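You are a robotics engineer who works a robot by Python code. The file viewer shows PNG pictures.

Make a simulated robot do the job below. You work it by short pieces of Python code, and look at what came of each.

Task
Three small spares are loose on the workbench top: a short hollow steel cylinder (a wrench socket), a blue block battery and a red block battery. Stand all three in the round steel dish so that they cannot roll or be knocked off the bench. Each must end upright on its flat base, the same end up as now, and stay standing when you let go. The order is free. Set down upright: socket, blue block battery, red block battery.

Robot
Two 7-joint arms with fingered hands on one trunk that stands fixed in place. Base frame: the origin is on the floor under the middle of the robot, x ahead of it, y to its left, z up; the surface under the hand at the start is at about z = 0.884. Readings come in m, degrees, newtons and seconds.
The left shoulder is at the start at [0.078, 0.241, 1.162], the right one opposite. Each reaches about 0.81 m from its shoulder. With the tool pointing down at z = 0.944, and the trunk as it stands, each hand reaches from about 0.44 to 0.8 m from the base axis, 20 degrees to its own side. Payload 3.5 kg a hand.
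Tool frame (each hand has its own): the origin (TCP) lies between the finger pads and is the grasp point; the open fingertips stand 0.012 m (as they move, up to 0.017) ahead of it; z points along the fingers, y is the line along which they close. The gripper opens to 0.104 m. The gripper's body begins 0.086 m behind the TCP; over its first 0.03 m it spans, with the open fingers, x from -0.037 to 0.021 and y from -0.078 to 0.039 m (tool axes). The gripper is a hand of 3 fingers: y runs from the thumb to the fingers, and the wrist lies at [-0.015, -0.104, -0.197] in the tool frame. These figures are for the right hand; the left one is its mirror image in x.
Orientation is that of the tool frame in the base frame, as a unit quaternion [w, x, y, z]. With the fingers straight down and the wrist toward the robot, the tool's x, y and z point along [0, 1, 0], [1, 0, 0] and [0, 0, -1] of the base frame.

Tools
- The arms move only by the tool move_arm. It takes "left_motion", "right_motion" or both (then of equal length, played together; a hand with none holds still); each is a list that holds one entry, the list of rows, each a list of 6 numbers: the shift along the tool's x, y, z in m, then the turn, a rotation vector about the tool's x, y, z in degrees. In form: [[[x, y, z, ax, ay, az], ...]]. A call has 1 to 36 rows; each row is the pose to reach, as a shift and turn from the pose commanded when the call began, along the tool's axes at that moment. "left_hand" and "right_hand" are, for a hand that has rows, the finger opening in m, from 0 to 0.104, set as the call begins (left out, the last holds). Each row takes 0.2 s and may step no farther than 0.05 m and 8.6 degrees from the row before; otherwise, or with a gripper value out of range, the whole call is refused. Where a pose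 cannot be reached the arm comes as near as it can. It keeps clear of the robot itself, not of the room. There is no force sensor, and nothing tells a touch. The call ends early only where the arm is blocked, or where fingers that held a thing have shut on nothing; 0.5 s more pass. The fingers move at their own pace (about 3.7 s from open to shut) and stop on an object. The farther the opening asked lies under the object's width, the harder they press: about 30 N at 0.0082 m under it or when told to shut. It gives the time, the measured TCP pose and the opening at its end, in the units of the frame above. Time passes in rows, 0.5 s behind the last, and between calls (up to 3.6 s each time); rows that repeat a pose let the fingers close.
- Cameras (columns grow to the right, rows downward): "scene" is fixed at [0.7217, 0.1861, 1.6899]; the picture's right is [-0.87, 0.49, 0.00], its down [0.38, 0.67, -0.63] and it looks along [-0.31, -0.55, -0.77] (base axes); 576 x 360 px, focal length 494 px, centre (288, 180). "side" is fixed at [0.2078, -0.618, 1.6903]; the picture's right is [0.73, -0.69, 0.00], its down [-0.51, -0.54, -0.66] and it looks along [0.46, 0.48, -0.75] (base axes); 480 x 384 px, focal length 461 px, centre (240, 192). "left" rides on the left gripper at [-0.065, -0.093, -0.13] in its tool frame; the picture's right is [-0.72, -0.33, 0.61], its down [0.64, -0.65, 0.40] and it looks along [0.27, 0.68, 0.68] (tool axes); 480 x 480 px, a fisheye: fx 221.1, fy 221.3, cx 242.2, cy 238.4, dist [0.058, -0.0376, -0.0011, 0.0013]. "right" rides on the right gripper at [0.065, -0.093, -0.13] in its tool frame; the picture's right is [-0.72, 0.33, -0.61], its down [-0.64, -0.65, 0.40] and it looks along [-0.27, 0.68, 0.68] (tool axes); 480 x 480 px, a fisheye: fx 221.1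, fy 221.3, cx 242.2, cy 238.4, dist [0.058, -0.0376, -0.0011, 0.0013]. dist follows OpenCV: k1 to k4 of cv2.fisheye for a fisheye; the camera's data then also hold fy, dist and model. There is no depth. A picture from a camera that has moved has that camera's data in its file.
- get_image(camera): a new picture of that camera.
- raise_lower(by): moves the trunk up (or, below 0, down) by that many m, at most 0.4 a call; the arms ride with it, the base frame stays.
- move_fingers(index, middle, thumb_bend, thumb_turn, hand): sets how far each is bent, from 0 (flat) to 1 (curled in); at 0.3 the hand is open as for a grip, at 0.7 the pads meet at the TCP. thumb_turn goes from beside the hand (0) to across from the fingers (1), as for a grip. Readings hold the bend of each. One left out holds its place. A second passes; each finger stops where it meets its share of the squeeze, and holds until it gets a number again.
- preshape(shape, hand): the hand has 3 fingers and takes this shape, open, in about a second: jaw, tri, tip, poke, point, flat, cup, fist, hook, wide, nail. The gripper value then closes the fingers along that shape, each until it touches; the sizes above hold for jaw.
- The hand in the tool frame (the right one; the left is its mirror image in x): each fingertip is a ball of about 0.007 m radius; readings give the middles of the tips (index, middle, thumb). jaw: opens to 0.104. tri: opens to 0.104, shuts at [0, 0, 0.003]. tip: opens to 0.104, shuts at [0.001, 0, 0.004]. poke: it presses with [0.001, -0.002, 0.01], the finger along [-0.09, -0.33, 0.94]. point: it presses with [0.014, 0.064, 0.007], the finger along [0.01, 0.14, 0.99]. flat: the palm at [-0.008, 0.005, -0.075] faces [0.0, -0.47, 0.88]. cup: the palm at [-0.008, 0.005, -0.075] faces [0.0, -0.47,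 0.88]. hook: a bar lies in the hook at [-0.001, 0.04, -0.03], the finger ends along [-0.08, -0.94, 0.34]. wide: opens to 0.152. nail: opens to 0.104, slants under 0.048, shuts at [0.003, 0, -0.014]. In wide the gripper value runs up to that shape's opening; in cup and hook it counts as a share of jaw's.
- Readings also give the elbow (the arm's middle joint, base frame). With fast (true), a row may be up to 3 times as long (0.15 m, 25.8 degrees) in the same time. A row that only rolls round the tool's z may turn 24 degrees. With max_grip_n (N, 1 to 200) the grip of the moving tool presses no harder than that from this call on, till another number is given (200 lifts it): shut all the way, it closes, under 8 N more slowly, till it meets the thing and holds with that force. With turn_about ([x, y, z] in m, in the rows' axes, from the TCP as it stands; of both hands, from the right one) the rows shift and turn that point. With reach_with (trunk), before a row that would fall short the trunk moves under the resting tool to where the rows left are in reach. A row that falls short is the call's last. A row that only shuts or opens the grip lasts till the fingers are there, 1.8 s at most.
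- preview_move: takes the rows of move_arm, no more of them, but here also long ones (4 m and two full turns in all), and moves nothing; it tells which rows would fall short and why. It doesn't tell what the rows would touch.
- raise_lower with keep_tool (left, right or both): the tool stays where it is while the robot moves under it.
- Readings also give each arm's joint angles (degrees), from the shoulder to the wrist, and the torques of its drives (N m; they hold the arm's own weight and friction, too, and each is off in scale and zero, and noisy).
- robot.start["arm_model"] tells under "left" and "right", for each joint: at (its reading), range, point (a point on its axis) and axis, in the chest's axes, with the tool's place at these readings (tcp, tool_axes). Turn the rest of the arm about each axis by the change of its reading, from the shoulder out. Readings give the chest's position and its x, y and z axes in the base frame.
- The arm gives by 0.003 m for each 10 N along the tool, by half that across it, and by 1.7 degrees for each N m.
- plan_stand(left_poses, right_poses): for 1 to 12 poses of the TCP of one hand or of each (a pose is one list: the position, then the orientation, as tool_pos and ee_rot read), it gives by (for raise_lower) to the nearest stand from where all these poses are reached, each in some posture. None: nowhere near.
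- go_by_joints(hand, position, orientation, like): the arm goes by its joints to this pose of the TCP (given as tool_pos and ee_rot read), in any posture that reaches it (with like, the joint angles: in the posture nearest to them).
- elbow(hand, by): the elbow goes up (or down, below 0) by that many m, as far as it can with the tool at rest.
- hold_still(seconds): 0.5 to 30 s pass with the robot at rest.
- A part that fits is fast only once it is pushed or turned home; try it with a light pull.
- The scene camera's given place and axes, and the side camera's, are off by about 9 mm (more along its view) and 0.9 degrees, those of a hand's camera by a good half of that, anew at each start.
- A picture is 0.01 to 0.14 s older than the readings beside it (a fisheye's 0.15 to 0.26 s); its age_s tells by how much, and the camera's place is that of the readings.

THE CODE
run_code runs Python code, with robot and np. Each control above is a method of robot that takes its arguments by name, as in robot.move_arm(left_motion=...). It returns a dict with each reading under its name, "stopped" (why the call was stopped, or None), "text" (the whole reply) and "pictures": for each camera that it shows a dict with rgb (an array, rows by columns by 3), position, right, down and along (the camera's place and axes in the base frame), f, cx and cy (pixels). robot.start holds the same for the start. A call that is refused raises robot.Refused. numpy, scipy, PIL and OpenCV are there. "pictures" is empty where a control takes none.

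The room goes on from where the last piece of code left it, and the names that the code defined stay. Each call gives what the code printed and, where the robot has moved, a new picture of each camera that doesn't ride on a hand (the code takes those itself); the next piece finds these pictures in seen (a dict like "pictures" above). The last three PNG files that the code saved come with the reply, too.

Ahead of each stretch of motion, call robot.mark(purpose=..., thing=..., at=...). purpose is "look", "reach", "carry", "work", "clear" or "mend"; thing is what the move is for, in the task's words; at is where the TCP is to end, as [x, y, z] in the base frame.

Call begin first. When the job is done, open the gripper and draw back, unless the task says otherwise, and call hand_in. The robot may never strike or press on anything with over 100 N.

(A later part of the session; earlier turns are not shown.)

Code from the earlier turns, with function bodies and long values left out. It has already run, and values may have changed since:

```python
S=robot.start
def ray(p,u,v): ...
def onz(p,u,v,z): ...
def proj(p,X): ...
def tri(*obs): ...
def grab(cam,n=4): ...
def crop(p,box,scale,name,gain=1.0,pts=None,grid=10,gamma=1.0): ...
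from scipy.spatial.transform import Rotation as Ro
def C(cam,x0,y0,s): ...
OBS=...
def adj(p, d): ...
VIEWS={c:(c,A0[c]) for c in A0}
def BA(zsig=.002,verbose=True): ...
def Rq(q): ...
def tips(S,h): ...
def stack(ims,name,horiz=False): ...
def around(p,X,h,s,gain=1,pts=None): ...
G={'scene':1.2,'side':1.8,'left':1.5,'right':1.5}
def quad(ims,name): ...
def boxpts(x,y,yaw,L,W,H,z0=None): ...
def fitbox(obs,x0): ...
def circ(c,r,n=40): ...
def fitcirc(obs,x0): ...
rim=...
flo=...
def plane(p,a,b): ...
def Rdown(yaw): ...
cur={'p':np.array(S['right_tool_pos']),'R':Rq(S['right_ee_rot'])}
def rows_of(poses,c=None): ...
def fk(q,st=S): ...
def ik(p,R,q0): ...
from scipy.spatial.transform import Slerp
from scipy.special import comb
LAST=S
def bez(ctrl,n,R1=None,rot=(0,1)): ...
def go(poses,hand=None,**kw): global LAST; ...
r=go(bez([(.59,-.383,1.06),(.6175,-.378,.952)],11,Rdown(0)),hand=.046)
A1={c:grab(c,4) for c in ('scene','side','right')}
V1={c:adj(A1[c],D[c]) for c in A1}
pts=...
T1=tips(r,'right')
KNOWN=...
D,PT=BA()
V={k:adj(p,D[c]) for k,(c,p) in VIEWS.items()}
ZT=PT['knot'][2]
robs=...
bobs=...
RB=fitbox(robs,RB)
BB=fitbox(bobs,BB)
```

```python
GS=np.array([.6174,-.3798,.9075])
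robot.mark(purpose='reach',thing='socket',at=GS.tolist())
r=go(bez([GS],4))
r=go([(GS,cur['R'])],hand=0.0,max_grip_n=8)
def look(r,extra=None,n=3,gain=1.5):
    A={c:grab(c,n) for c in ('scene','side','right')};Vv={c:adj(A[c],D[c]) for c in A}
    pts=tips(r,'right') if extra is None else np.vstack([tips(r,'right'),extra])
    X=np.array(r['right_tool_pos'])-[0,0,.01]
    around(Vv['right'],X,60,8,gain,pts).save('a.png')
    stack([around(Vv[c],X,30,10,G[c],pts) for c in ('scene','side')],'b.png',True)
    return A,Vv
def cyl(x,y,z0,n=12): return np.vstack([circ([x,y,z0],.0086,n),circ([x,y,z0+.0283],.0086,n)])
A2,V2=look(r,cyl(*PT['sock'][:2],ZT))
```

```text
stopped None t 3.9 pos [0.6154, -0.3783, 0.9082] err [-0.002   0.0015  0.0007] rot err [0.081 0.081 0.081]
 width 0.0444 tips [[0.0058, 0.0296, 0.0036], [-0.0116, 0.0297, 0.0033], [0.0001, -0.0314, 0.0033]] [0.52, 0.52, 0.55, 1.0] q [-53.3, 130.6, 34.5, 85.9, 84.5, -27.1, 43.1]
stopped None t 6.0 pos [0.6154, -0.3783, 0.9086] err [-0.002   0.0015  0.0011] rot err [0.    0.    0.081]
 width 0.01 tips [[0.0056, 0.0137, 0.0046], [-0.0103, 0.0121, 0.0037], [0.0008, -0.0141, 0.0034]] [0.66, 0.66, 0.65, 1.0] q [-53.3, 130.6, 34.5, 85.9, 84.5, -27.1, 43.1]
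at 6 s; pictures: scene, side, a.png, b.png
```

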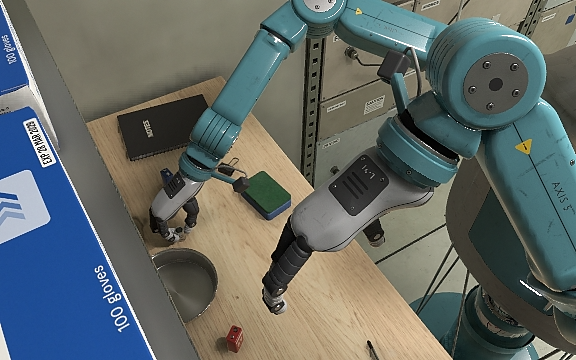

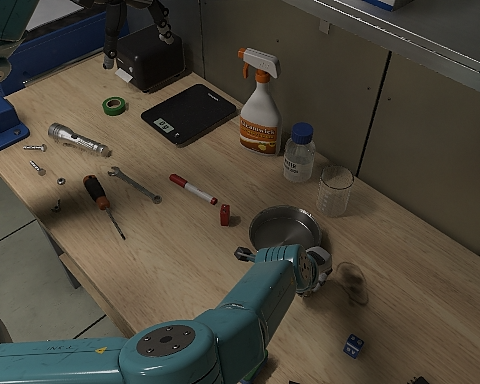

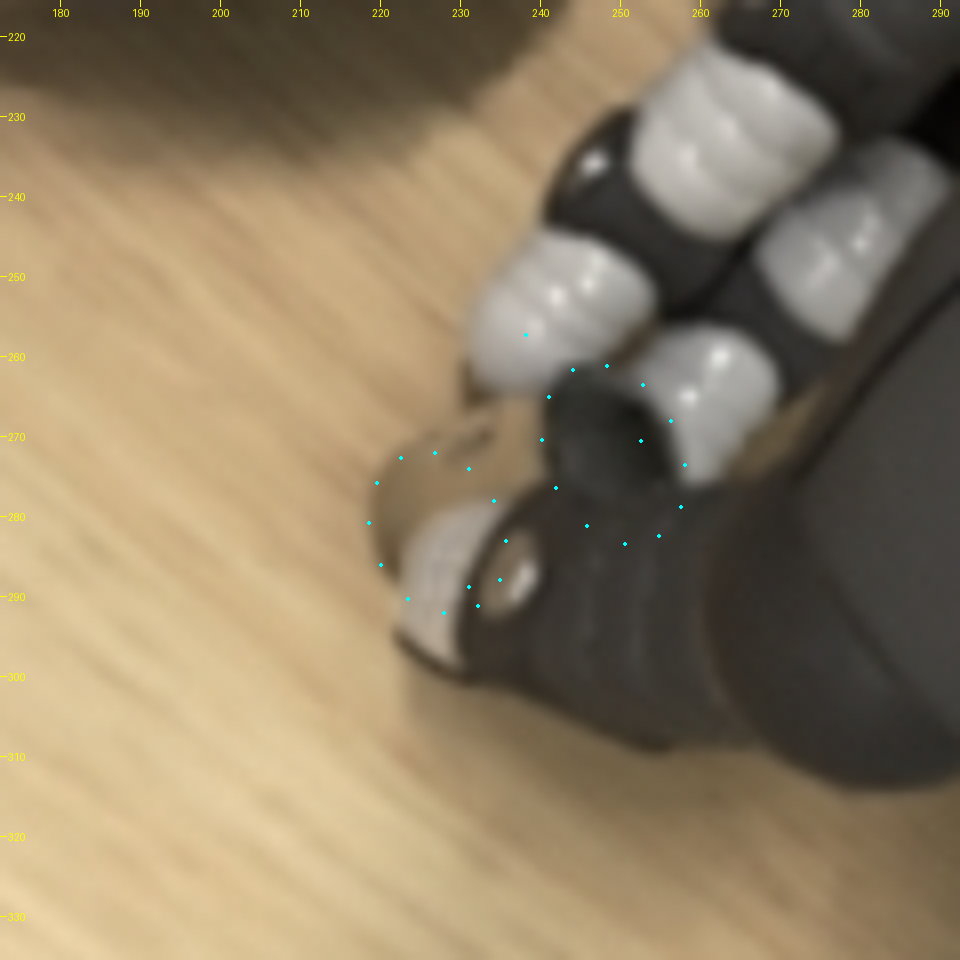

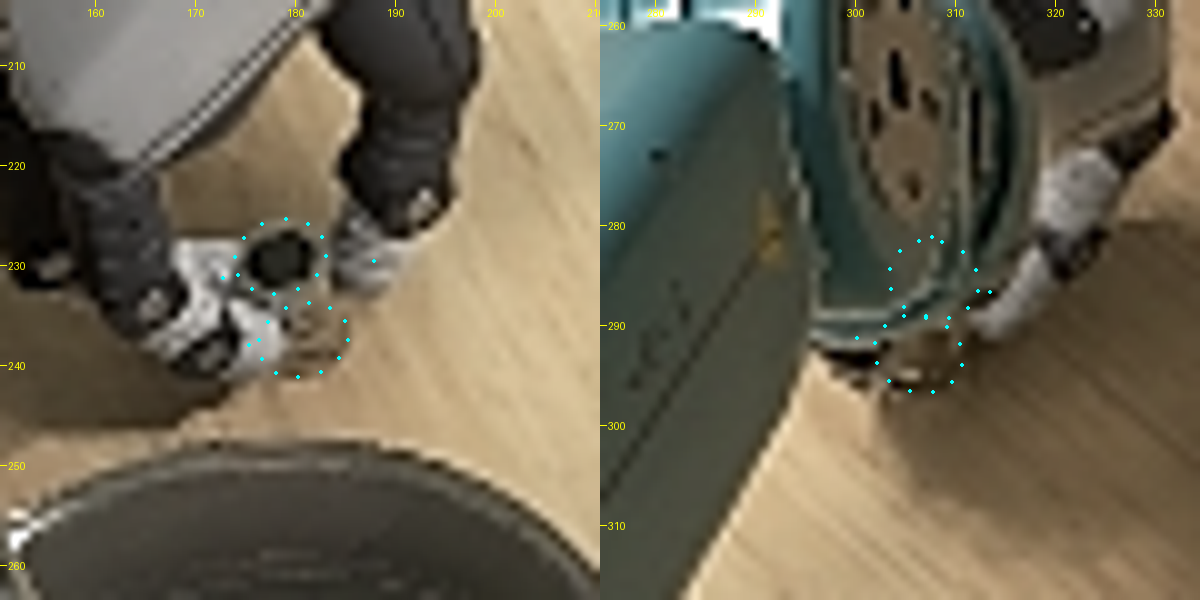

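```python
gS=np.array(LAST['right_tool_pos']);offS=np.array([*PT['sock'][:2],ZT])-gS
PS=np.array([.664,-.268,.920])
robot.mark(purpose='carry',thing='socket',at=PS.tolist())
path=bez([(*GS[:2],.975),(*GS[:2],1.0),(*PS[:2],1.0),(*PS[:2],.975),(*PS[:2],.929)],13)
print(np.array([p for p,_ in path]))
r=go(path)
b=np.array(r['right_tool_pos'])+offS;print('socket base',b)
A3,V3=look(r,np.vstack([cyl(*b),PT['dish']]),gain=2)
```

```text
[[ 0.6174 -0.3798  0.914 ]
 [ 0.6175 -0.3796  0.925 ]
 [ 0.6179 -0.3785  0.94  ]
 [ 0.6199 -0.3739  0.9579]
 [ 0.6249 -0.3618  0.9744]
 [ 0.6329 -0.3427  0.9842]
 [ 0.6418 -0.3212  0.9871]
 [ 0.6505 -0.3003  0.9843]
 [ 0.6579 -0.2825  0.9755]
 [ 0.6624 -0.2719  0.9611]
 [ 0.6638 -0.2685  0.9464]
 [ 0.664  -0.268   0.9355]
 [ 0.664  -0.268   0.929 ]]
stopped None t 9.1 pos [0.6619, -0.2698, 0.9307] err [-0.0021 -0.0018  0.0017] rot err [0.    0.    0.081]
 width 0.0101 tips [[0.0052, 0.0129, 0.0047], [-0.0103, 0.0121, 0.0037], [0.0008, -0.0141, 0.0034]] [0.65, 0.66, 0.65, 1.0] q [-58.0, 146.1, 43.3, 79.3, 84.6, -34.5, 53.4]
socket base [ 0.6639 -0.2733  0.907 ]
at 9 s; pictures: scene, side, a.png, b.png
```

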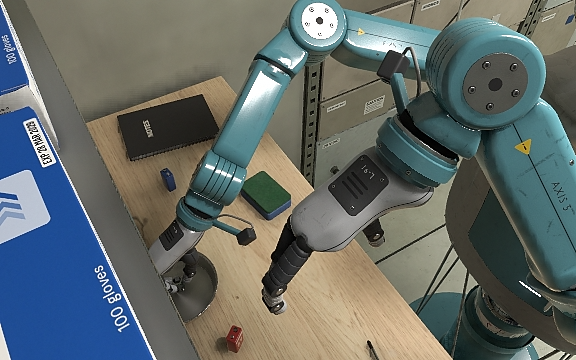

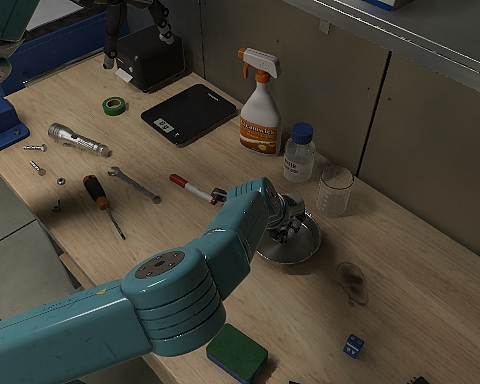

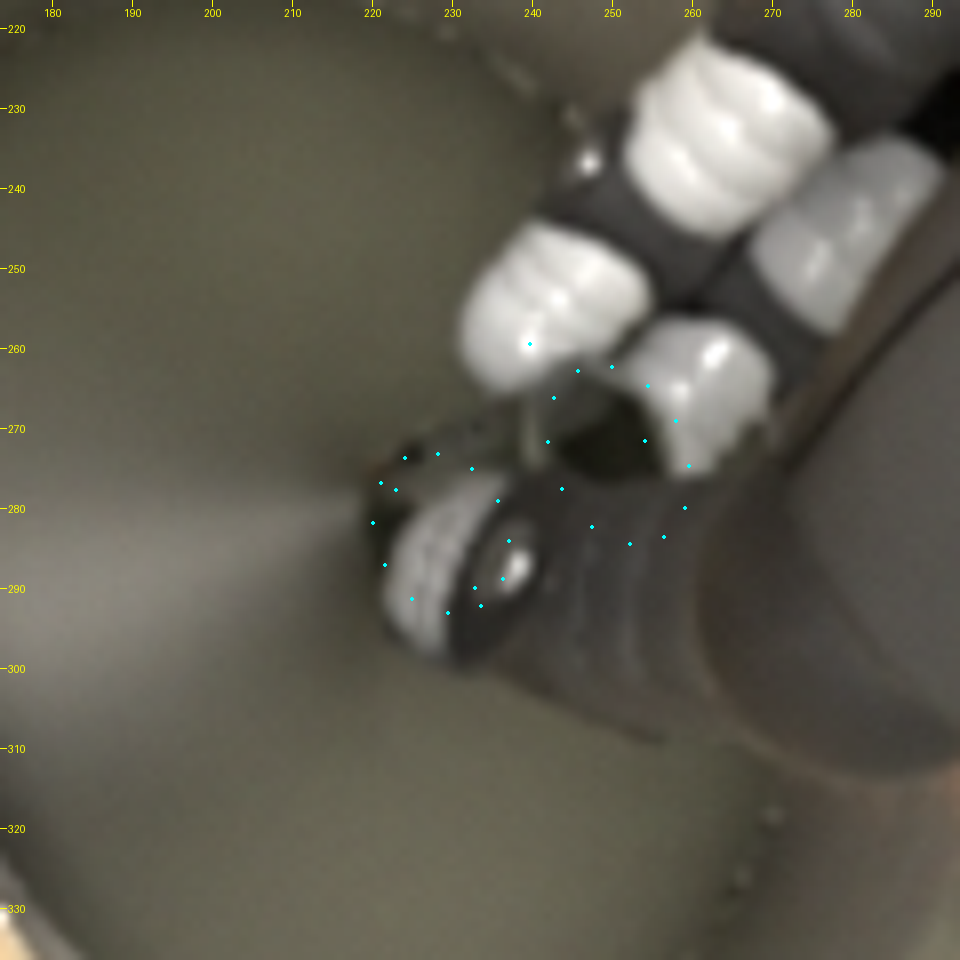

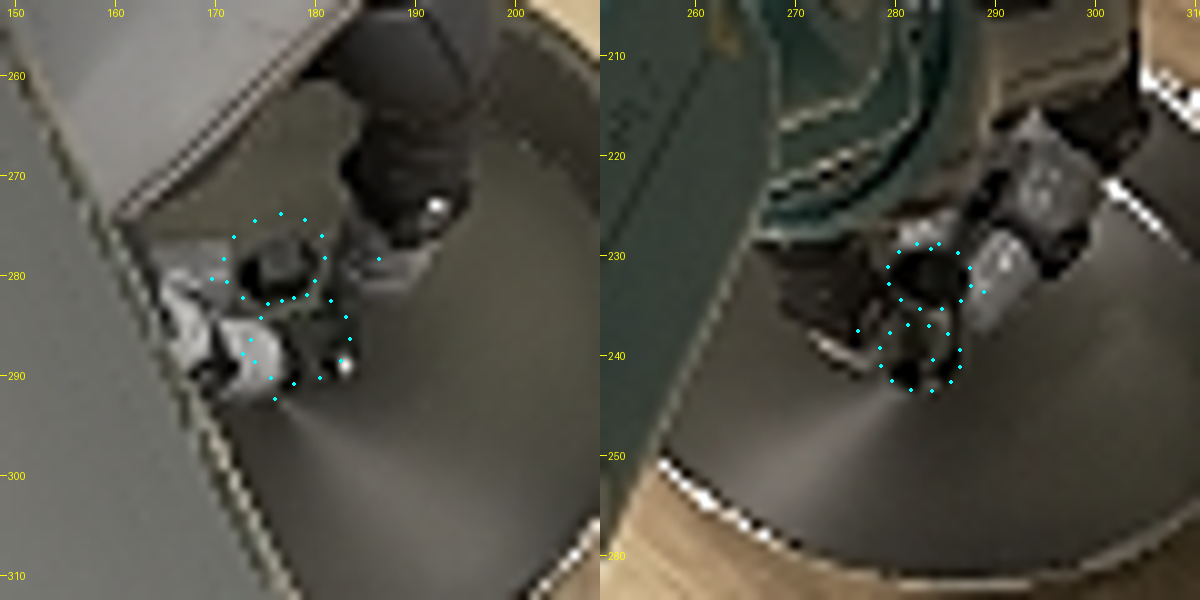

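```python
PS=np.array([.664,-.268,.918])
robot.mark(purpose='carry',thing='socket',at=PS.tolist())
t0=np.array(LAST['right_joint torques'])
r=go(bez([PS],3))
print(t0,r['right_joint torques'])
b=np.array(r['right_tool_pos'])+offS;print('socket base',b)
A4,V4=look(r,np.vstack([cyl(*b),PT['dish']]),gain=2)
stack([crop(Vx['right'],(210,250,270,310),10,None,2.5) for Vx in (V3,V4)],'c.png',True)
```

```text
stopped None t 10.2 pos [0.6633, -0.2678, 0.9206] err [-0.0007  0.0002  0.0026] rot err [ 0.081 -0.081  0.081]
 width 0.011 tips [[0.0064, 0.0122, 0.0034], [-0.0123, 0.0106, 0.0039], [-0.0002, -0.0151, 0.0028]] [0.67, 0.67, 0.65, 1.0] q [-59.1, 146.5, 42.9, 78.9, 83.4, -33.4, 54.8]
[10.75  2.24  6.09 -2.16 -0.07  0.58  0.09] [9.39, 2.12, 4.82, -1.43, -0.02, 0.21, 0.05]
socket base [ 0.6653 -0.2713  0.8969]
at 10 s; pictures: scene, side, a.png, b.png, c.png
```

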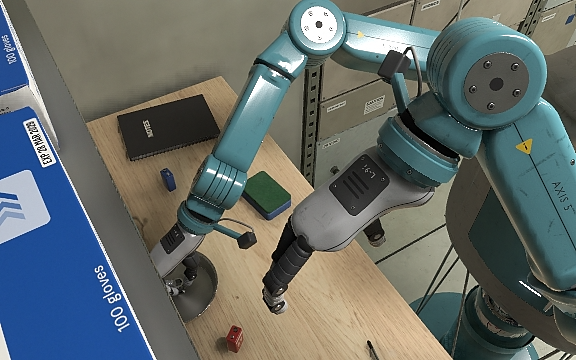

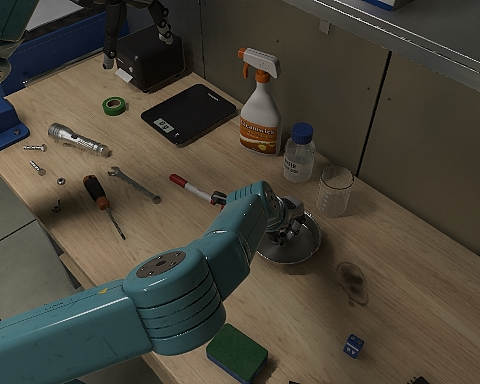

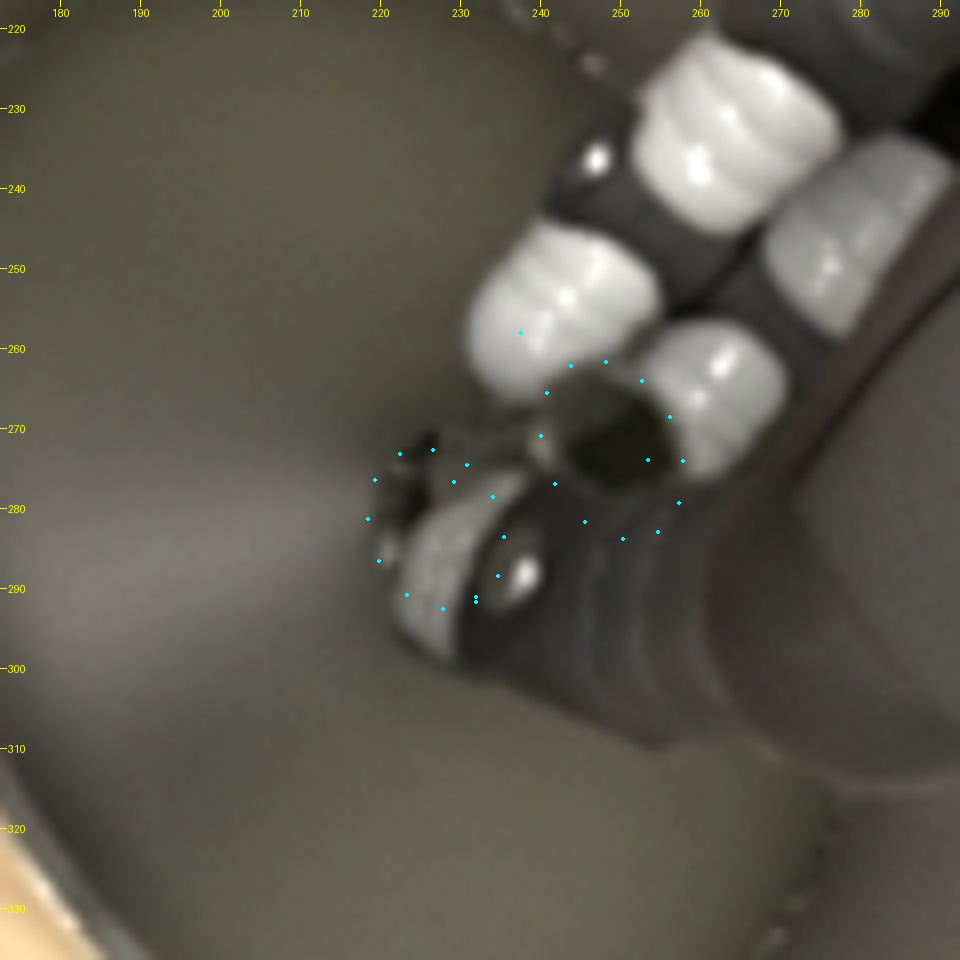

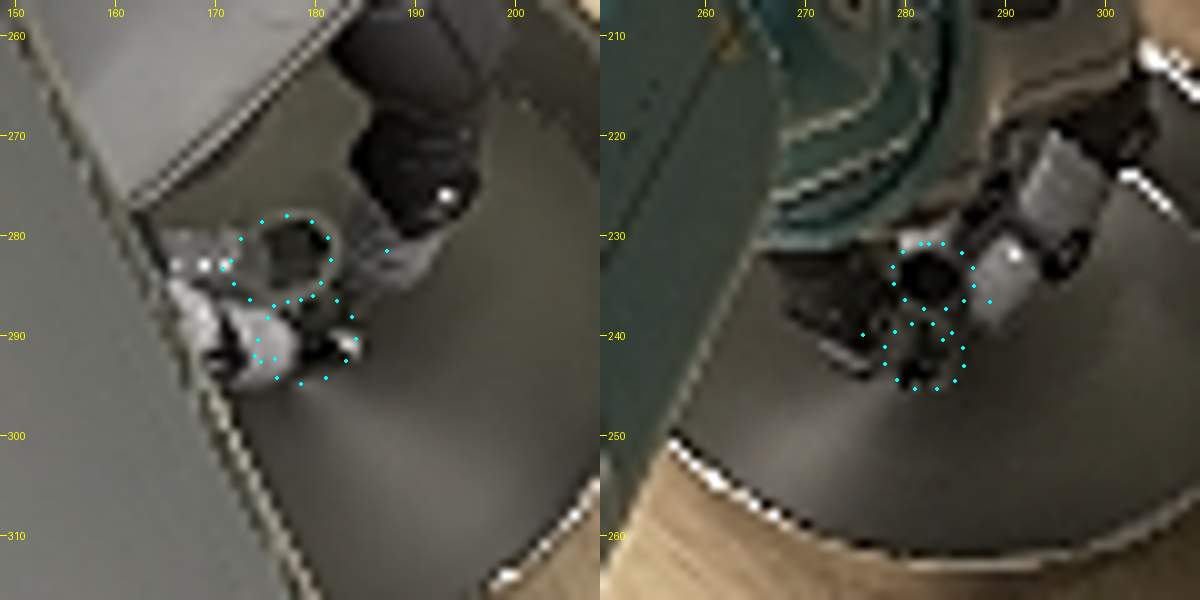

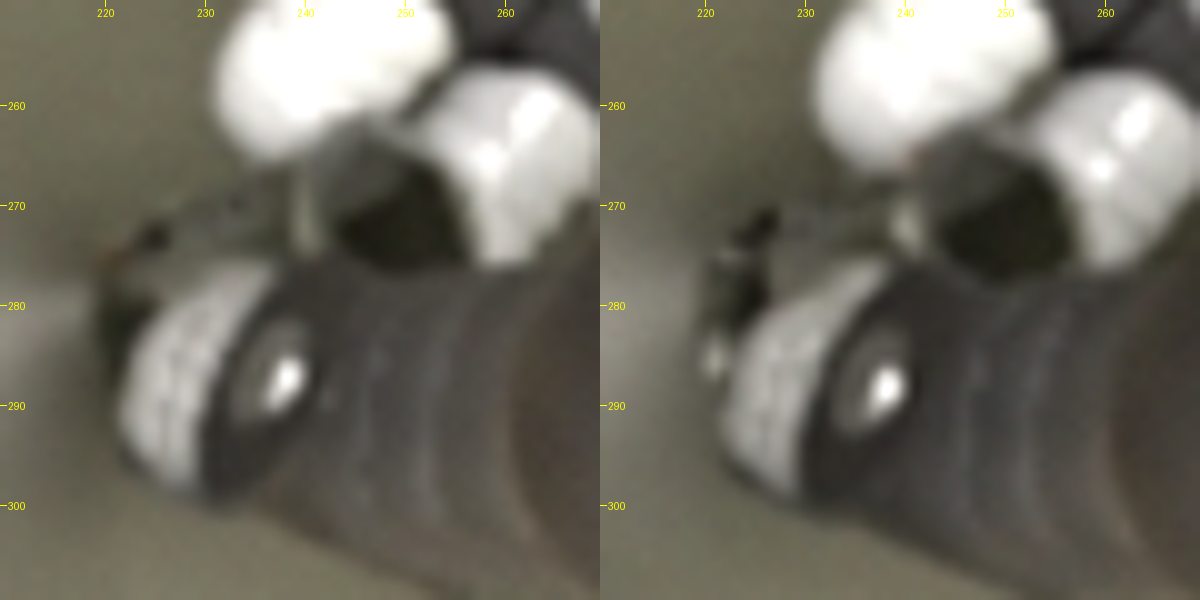

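```python
robot.mark(purpose='clear',thing='socket',at=[*PS[:2].tolist(),.97])
r=go([(PS,cur['R'])],hand=.044)
Rb=Rdown(np.degrees(BB[2])-90)
GB=np.array([BB[0],BB[1],.919])+Rb@[.002,.0008,0]
robot.mark(purpose='reach',thing='blue block battery',at=GB.tolist())
path=bez([(*PS[:2],.98),(*PS[:2],1.01),(*GB[:2],1.0),(*GB[:2],.99),(*GB[:2],.961)],12,Rb,rot=(.25,.9))
r=go(path)
A5,V5=look(r,boxpts(*BB))
quad([around(V5[c],b+[0,0,.014],20,12,G[c]*1.4,cyl(b[0],b[1],PT['dish'][2])) for c in V5],'c.png')
```

```text
stopped None t 11.7 pos [0.6626, -0.2681, 0.9189] err [-0.0014 -0.0001  0.0009] rot err [0.    0.    0.081]
 width 0.0418 tips [[0.0063, 0.0293, 0.0038], [-0.0107, 0.0293, 0.0035], [0.0001, -0.0303, 0.0024]] [0.54, 0.53, 0.54, 1.0] q [-59.1, 146.5, 42.7, 79.1, 83.1, -33.3, 55.2]
stopped None t 14.6 pos [0.5851, -0.512, 0.9618] err [-0.0012 -0.0006  0.0008] rot err [-0.0117  0.1617 -0.0269]
 width 0.0421 tips [[0.0063, 0.0293, 0.0038], [-0.0107, 0.0293, 0.0035], [0.0001, -0.0303, 0.0024]] [0.54, 0.53, 0.54, 1.0] q [-51.6, 113.8, 45.7, 71.3, 115.0, -41.4, -14.0]
at 15 s; pictures: scene, side, a.png, b.png, c.png
```

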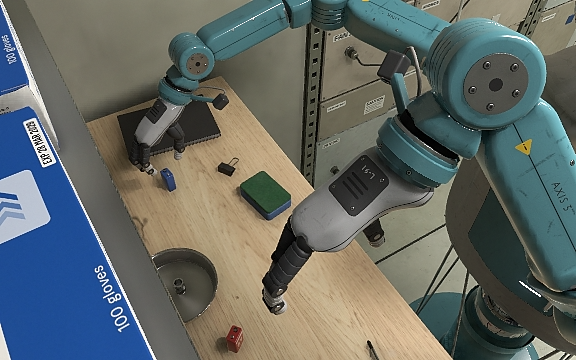

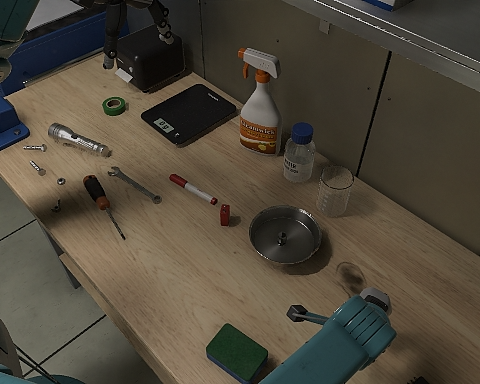

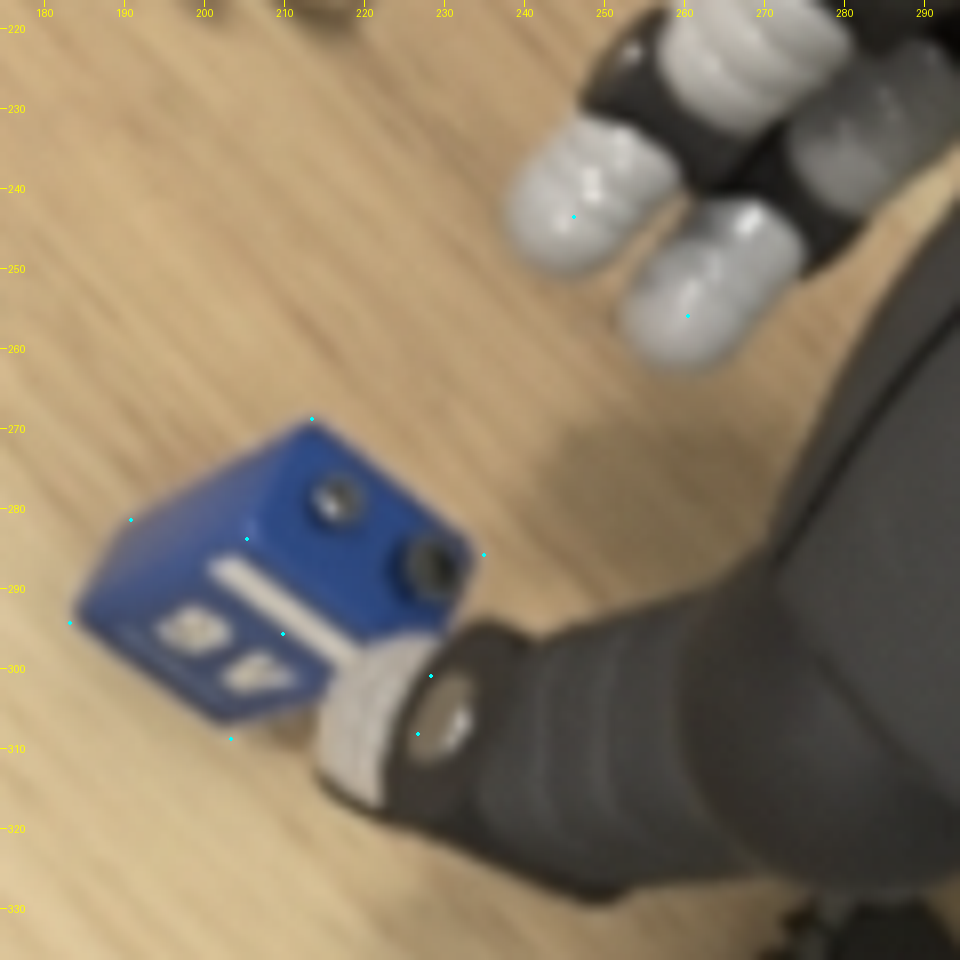

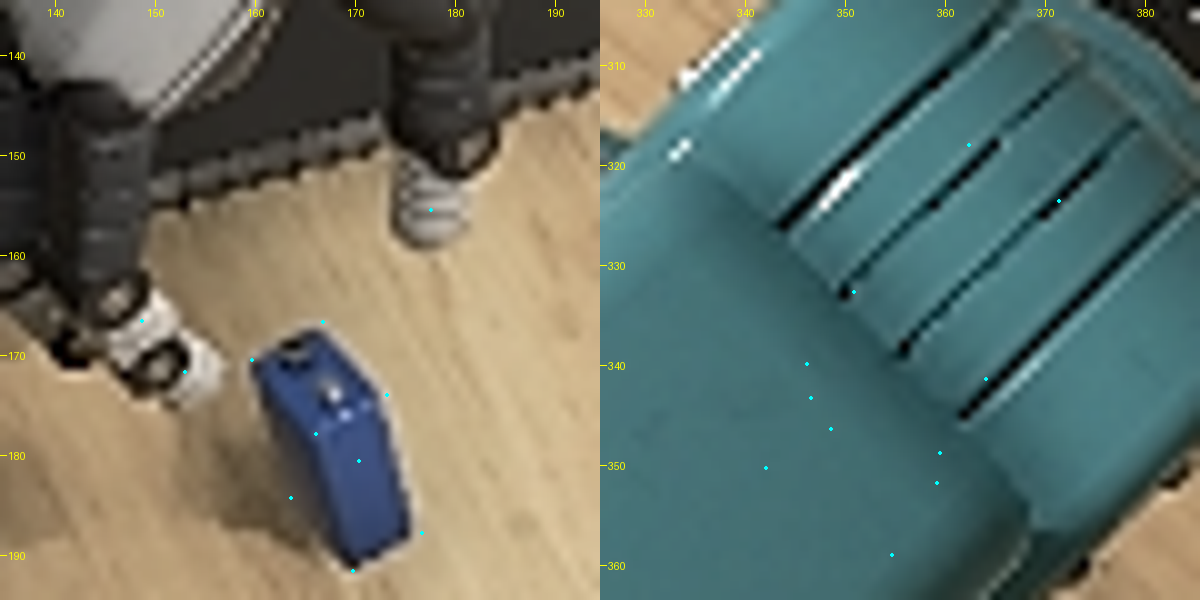

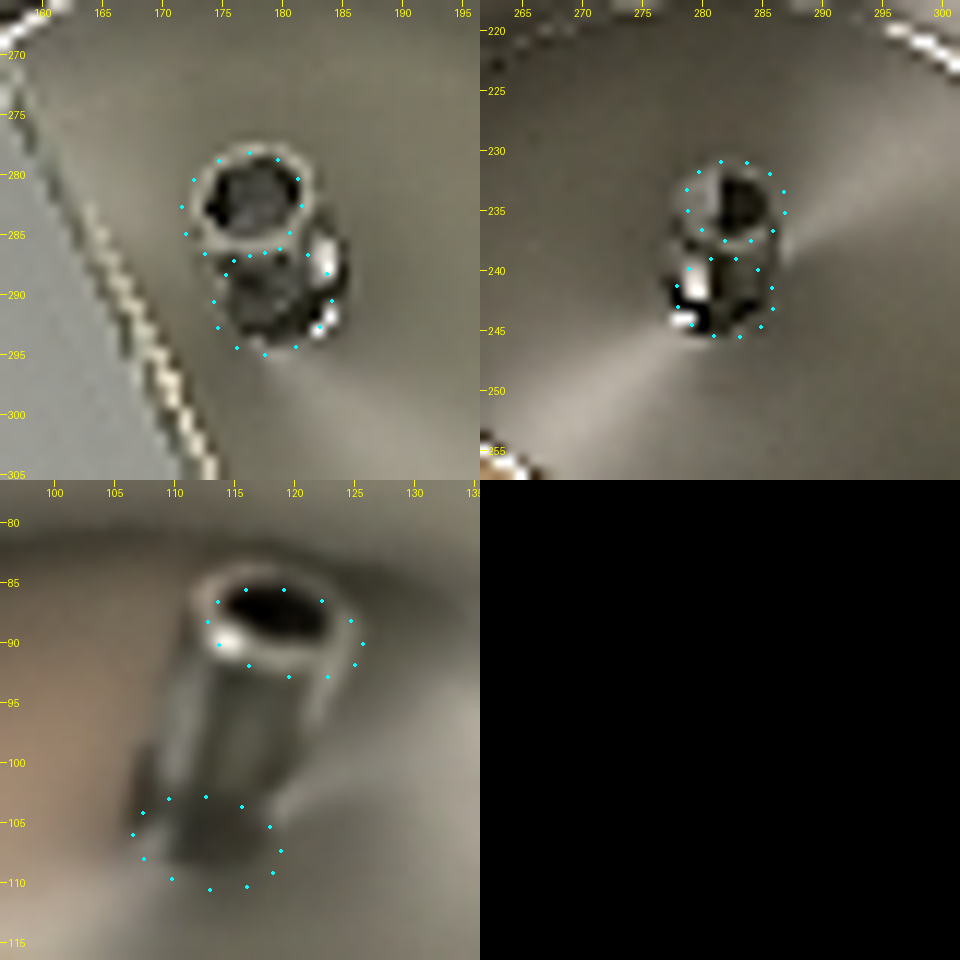

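```python
st,_=tri((V5['scene'],177.4,281.8),(V5['side'],282.3,234.3),(V5['right'],118.3,87.8));print('socket top now',st,_,st[2]-PT['sock'][2])
GB=GB+[.0008,0,0]
robot.mark(purpose='reach',thing='blue block battery',at=GB.tolist())
r=go(bez([GB],4))
r=go([(GB,cur['R'])],hand=0.0,max_grip_n=8)
A6,V6=look(r,boxpts(*BB))
```

```text
socket top now [ 0.6634 -0.2711  0.9267] [0.0003, 0.0004, 0.0005] 0.013411338815603302
stopped None t 15.8 pos [0.5859, -0.5123, 0.9194] err [-0.0012 -0.0009  0.0004] rot err [-0.1617 -0.0117 -0.0269]
 width 0.0421 tips [[0.0063, 0.0293, 0.0038], [-0.0107, 0.0293, 0.0035], [0.0001, -0.0303, 0.0024]] [0.54, 0.53, 0.54, 1.0] q [-55.5, 115.9, 40.7, 69.9, 121.8, -33.8, -18.5]
stopped None t 17.9 pos [0.5858, -0.5123, 0.9195] err [-0.0013 -0.0009  0.0005] rot err [-0.1734  0.15   -0.0269]
 width 0.0125 tips [[0.0061, 0.0145, 0.0039], [-0.0111, 0.014, 0.0038], [-0.0002, -0.0124, 0.0023]] [0.64, 0.64, 0.66, 1.0] q [-55.5, 115.9, 40.7, 69.9, 121.7, -33.9, -18.4]
at 18 s; pictures: scene, side, a.png, b.png
```

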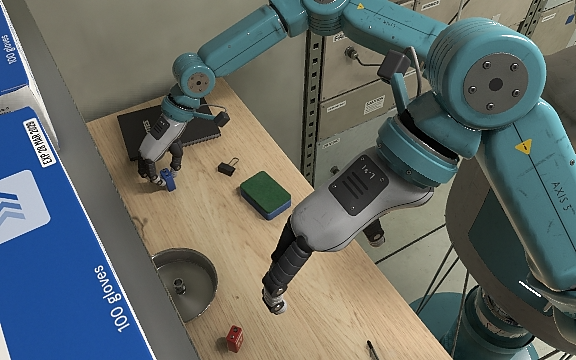

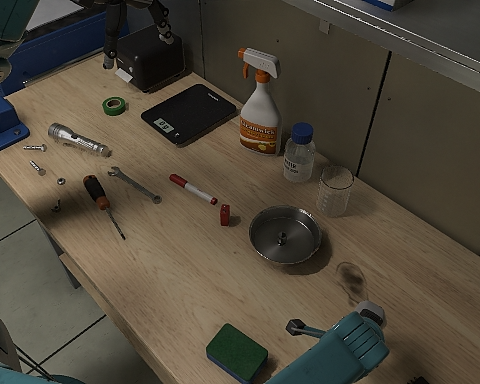

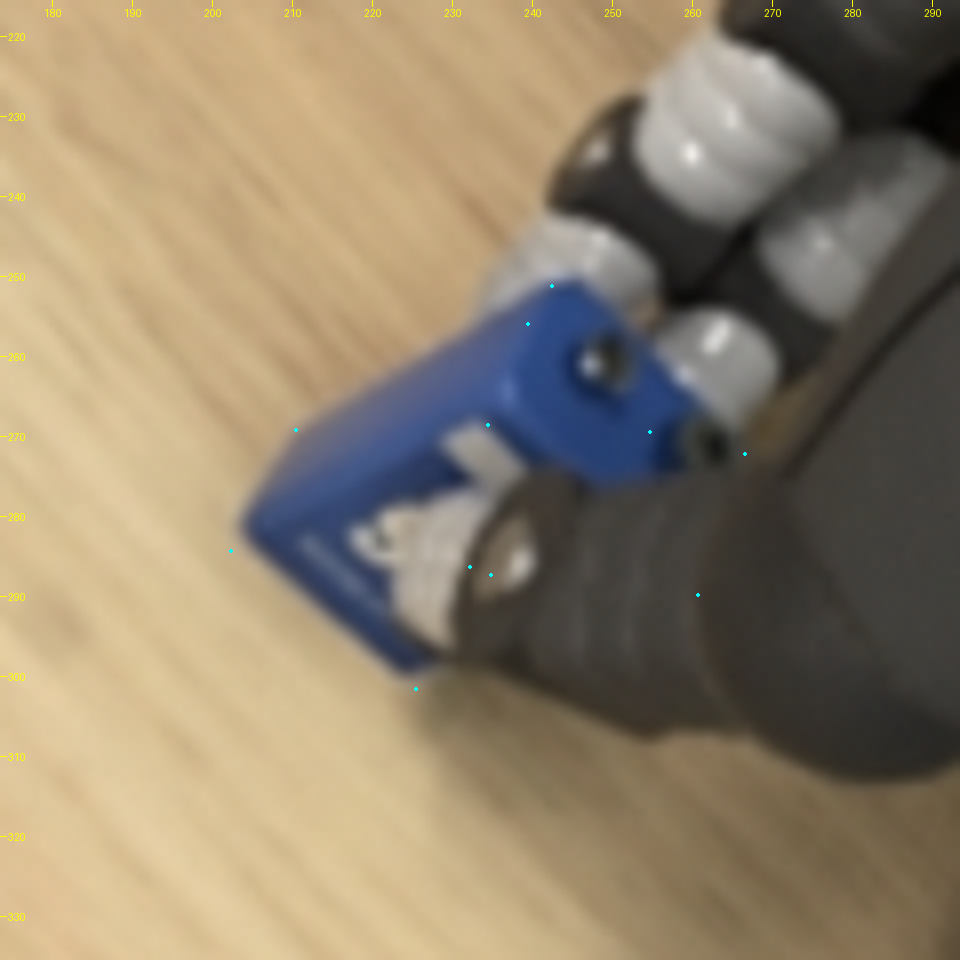

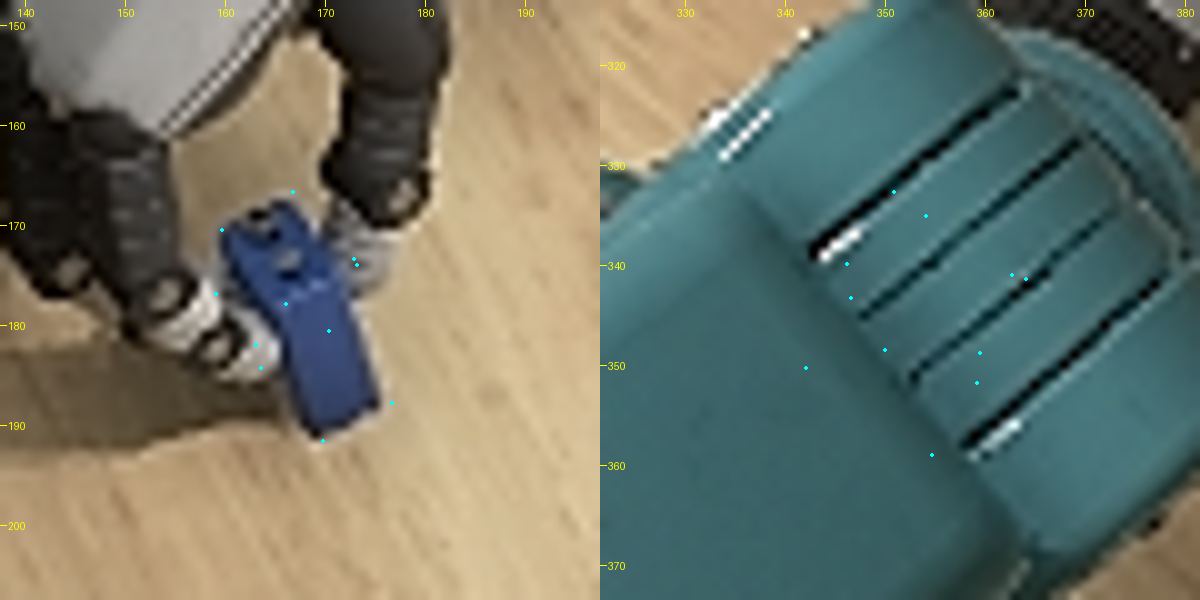

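```python
gB=np.array(LAST['right_tool_pos']);offB=np.array([BB[0]+.001,BB[1],ZT])-gB
PB=np.array([.6745,-.3040,GB[2]+.0115])
robot.mark(purpose='carry',thing='blue block battery',at=PB.tolist())
path=bez([(*GB[:2],.98),(*GB[:2],1.0),(*PB[:2],1.03),(*PB[:2],1.0),(*PB[:2],PB[2]+.009)],15)
print(np.array([p for p,_ in path]))
r=go(path)
b=np.array(r['right_tool_pos'])+offB;print('base',b, r['right_joint torques'])
A7,V7=look(r,boxpts(b[0],b[1],*BB[2:],z0=b[2]),gain=2)
stack([crop(Vx['right'],(195,240,275,310),7,None,2) for Vx in (V6,V7)],'c.png',True)
```

```text
[[ 0.5871 -0.5114  0.9267]
 [ 0.5874 -0.5107  0.9395]
 [ 0.5893 -0.5063  0.9561]
 [ 0.5946 -0.4936  0.9725]
 [ 0.603  -0.4738  0.9849]
 [ 0.6131 -0.4498  0.9937]
 [ 0.6241 -0.4235  0.9996]
 [ 0.6356 -0.3964  1.0029]
 [ 0.6468 -0.3696  1.0033]
 [ 0.6574 -0.3445  1.0001]
 [ 0.6665 -0.323   0.9917]
 [ 0.6723 -0.3092  0.9766]
 [ 0.6742 -0.3047  0.96  ]
 [ 0.6745 -0.304   0.9472]
 [ 0.6745 -0.304   0.9395]]
stopped None t 21.3 pos [0.6727, -0.305, 0.9397] err [-0.0018 -0.001   0.0002] rot err [-0.1734  0.15   -0.0269]
 width 0.0124 tips [[0.0061, 0.0145, 0.0039], [-0.0111, 0.014, 0.0038], [-0.0002, -0.0124, 0.0023]] [0.64, 0.64, 0.66, 1.0] q [-57.1, 144.8, 39.2, 71.6, 107.9, -28.8, 22.5]
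base [ 0.6737 -0.3062  0.9051] [10.72, 3.01, 5.49, -2.21, -0.03, 0.85, 0.13]
at 21 s; pictures: scene, side, a.png, b.png, c.png
```

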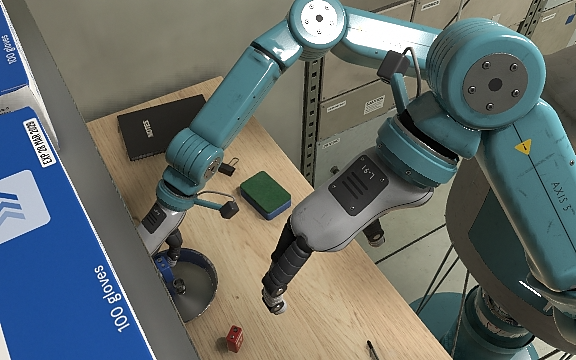

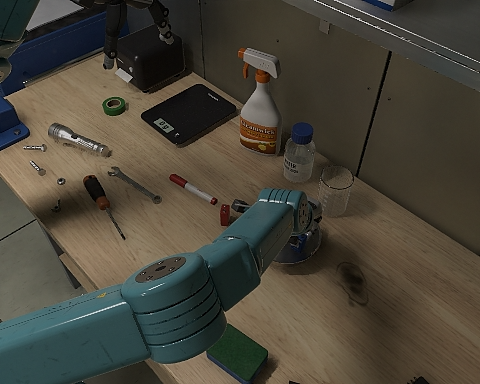

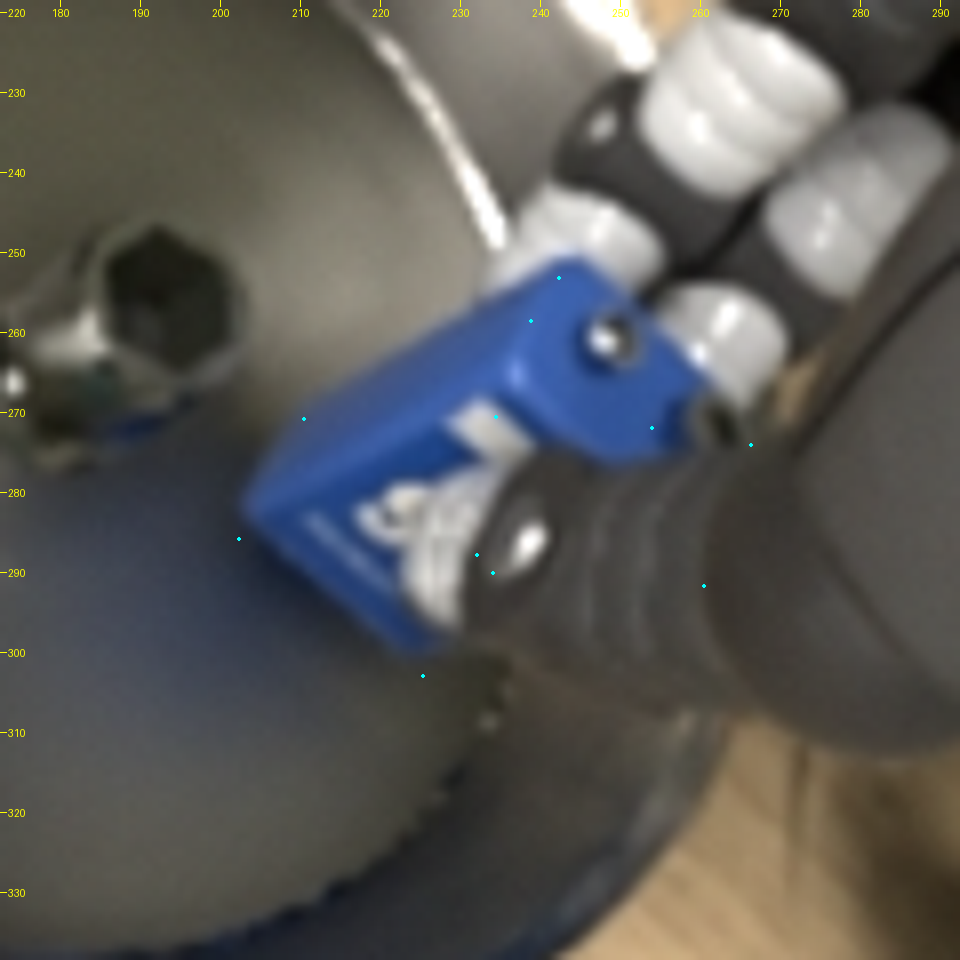

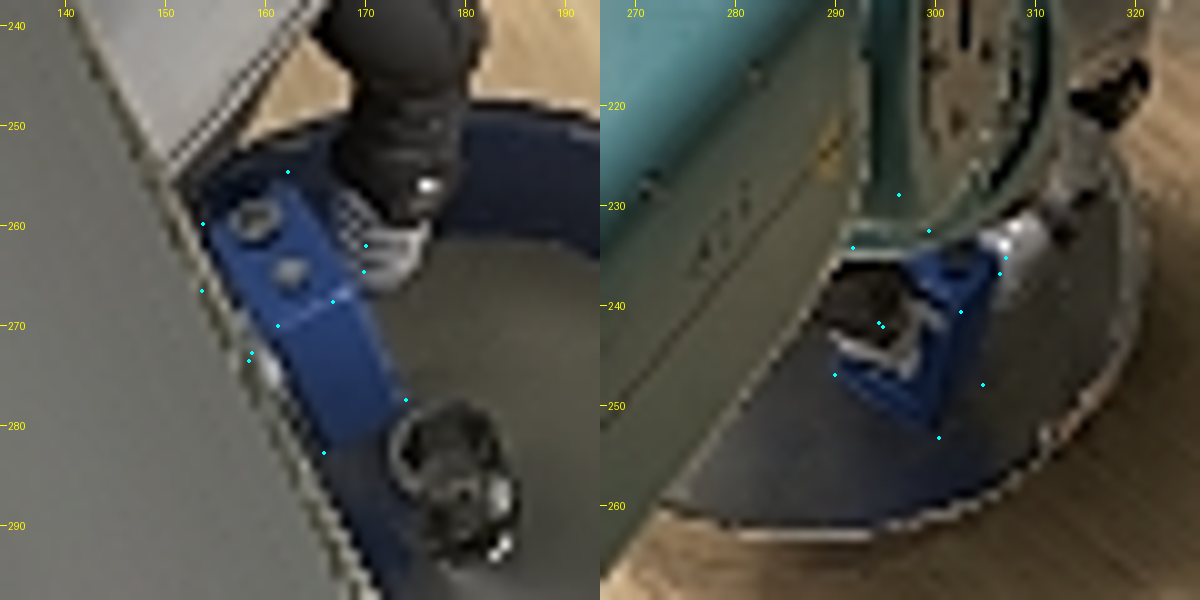

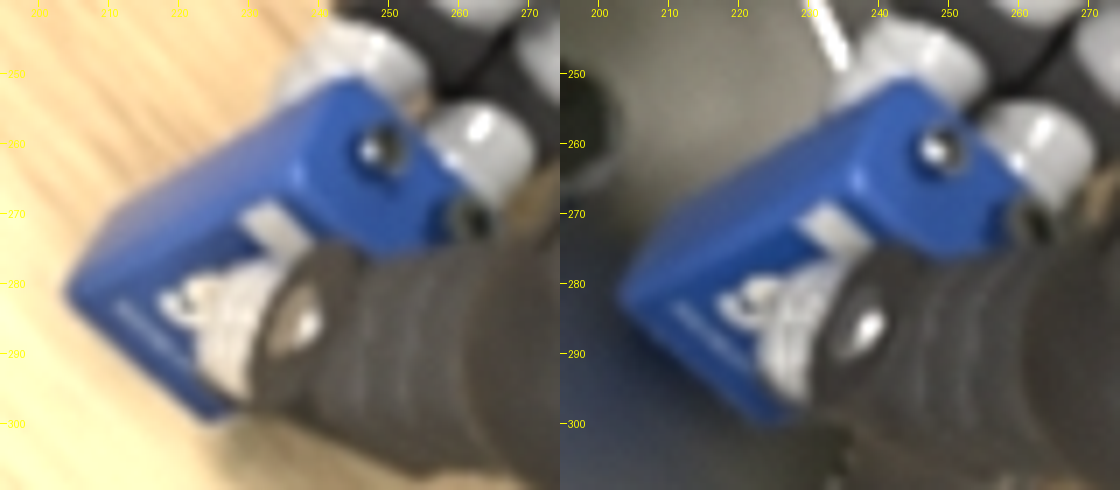

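```python
robot.mark(purpose='carry',thing='blue block battery',at=PB.tolist())
r=go(bez([PB],3))
b=np.array(r['right_tool_pos'])+offB;print('base',b, r['right_joint torques'])
A8,V8=look(r,boxpts(b[0],b[1],*BB[2:],z0=b[2]),gain=2)
stack([crop(Vx['right'],(195,240,275,310),7,None,2) for Vx in (V7,V8)],'c.png',True)
Rr=Rdown(np.degrees(RB[2])-90)
GR=np.array([RB[0],RB[1],.919])+Rr@[.002,.0008,0]
path=bez([(*PB[:2],.99),(*PB[:2],1.015),(*GR[:2],1.0),(*GR[:2],.985),(*GR[:2],.961)],17,Rr,rot=(.17,1))
PR=np.array([.6745,-.2325,PB[2]])
pv=robot.preview_move(right_motion=[rows_of(path+[(GR,Rr),((*GR[:2],.985),Rr),((*PR[:2],.99),Rdown(-10)),(PR,Rdown(-10))])]);print(pv['text'])
print(r['text'])
```

```text
stopped None t 22.2 pos [0.6739, -0.3037, 0.9332] err [-0.0006  0.0003  0.0027] rot err [-0.0867  0.075  -0.0269]
 width 0.0125 tips [[0.0062, 0.014, 0.0039], [-0.0111, 0.014, 0.0038], [0.0002, -0.015, 0.0022]] [0.65, 0.65, 0.66, 1.0] q [-57.8, 145.0, 38.7, 71.8, 107.3, -27.7, 23.3]
base [ 0.6749 -0.3049  0.8986] [8.99, 3.26, 4.87, -1.93, 0.06, 0.48, 0.06]
right hand would fall short: row 10, 11, 12, 13, 14, 15, 16, 17, 18, 19, 20, 21 (row 10: joint 1, 2 at its end (1 is at the shoulder); short by 0.01 m and 3.0 degrees; another posture of the arm reaches the last pose; with reach_with the robot looks for a place from which the rows are in reach)
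right fingertips at the last pose, as now bent (base frame): [[0.688, -0.229, 0.927], [0.685, -0.246, 0.927], [0.659, -0.23, 0.928]]
time_s: 22.2
left_tool_pos: [0.5612, -0.0079, 1.2792]
left_ee_rot: [0.0, 0.706, 0.708, 0.0]
left_width: 0.1038
left_shape: jaw
left_bend: [0.3, 0.3, 0.3, 0.97]
left_fingertips: [[-0.006, 0.0581, 0.0031], [0.0112, 0.0596, 0.0042], [-0.0008, -0.0584, 0.0017]]
left_joint angles: [117.3, -10.4, -38.8, 53.0, 37.1, -115.2, 41.6]
left_joint torques: [9.41, 2.26, 2.89, 1.56, -0.21, 0.41, 0.02]
left_elbow: [0.3524, 0.1677, 1.2741]
right_tool_pos: [0.6739, -0.3037, 0.9332]
right_ee_rot: [0.0, 0.654, 0.756, -0.001]
right_width: 0.0125
right_shape: jaw
right_bend: [0.65, 0.65, 0.66, 1.0]
right_fingertips: [[0.0062, 0.014, 0.0039], [-0.0111, 0.014, 0.0038], [0.0002, -0.015, 0.0022]]
right_joint angles: [-57.8, 145.0, 38.7, 71.8, 107.3, -27.7, 23.3]
right_joint torques: [8.99, 3.26, 4.87, -1.93, 0.06, 0.48, 0.06]
right_elbow: [0.3238, -0.399, 1.2407]
right joints allow a turn about the tool's z of: [40.0, -20.0]
trunk travel left (down, up): [-0.259, 0.495]
chest position: [0.0578, 0.0004, 1.1649]
chest axes: [[0.9868, 0.0, -0.1619], [0.0, 1.0, -0.0001], [0.1619, 0.0001, 0.9868]]
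at 22 s; pictures: scene, side, a.png, b.png, c.png
```

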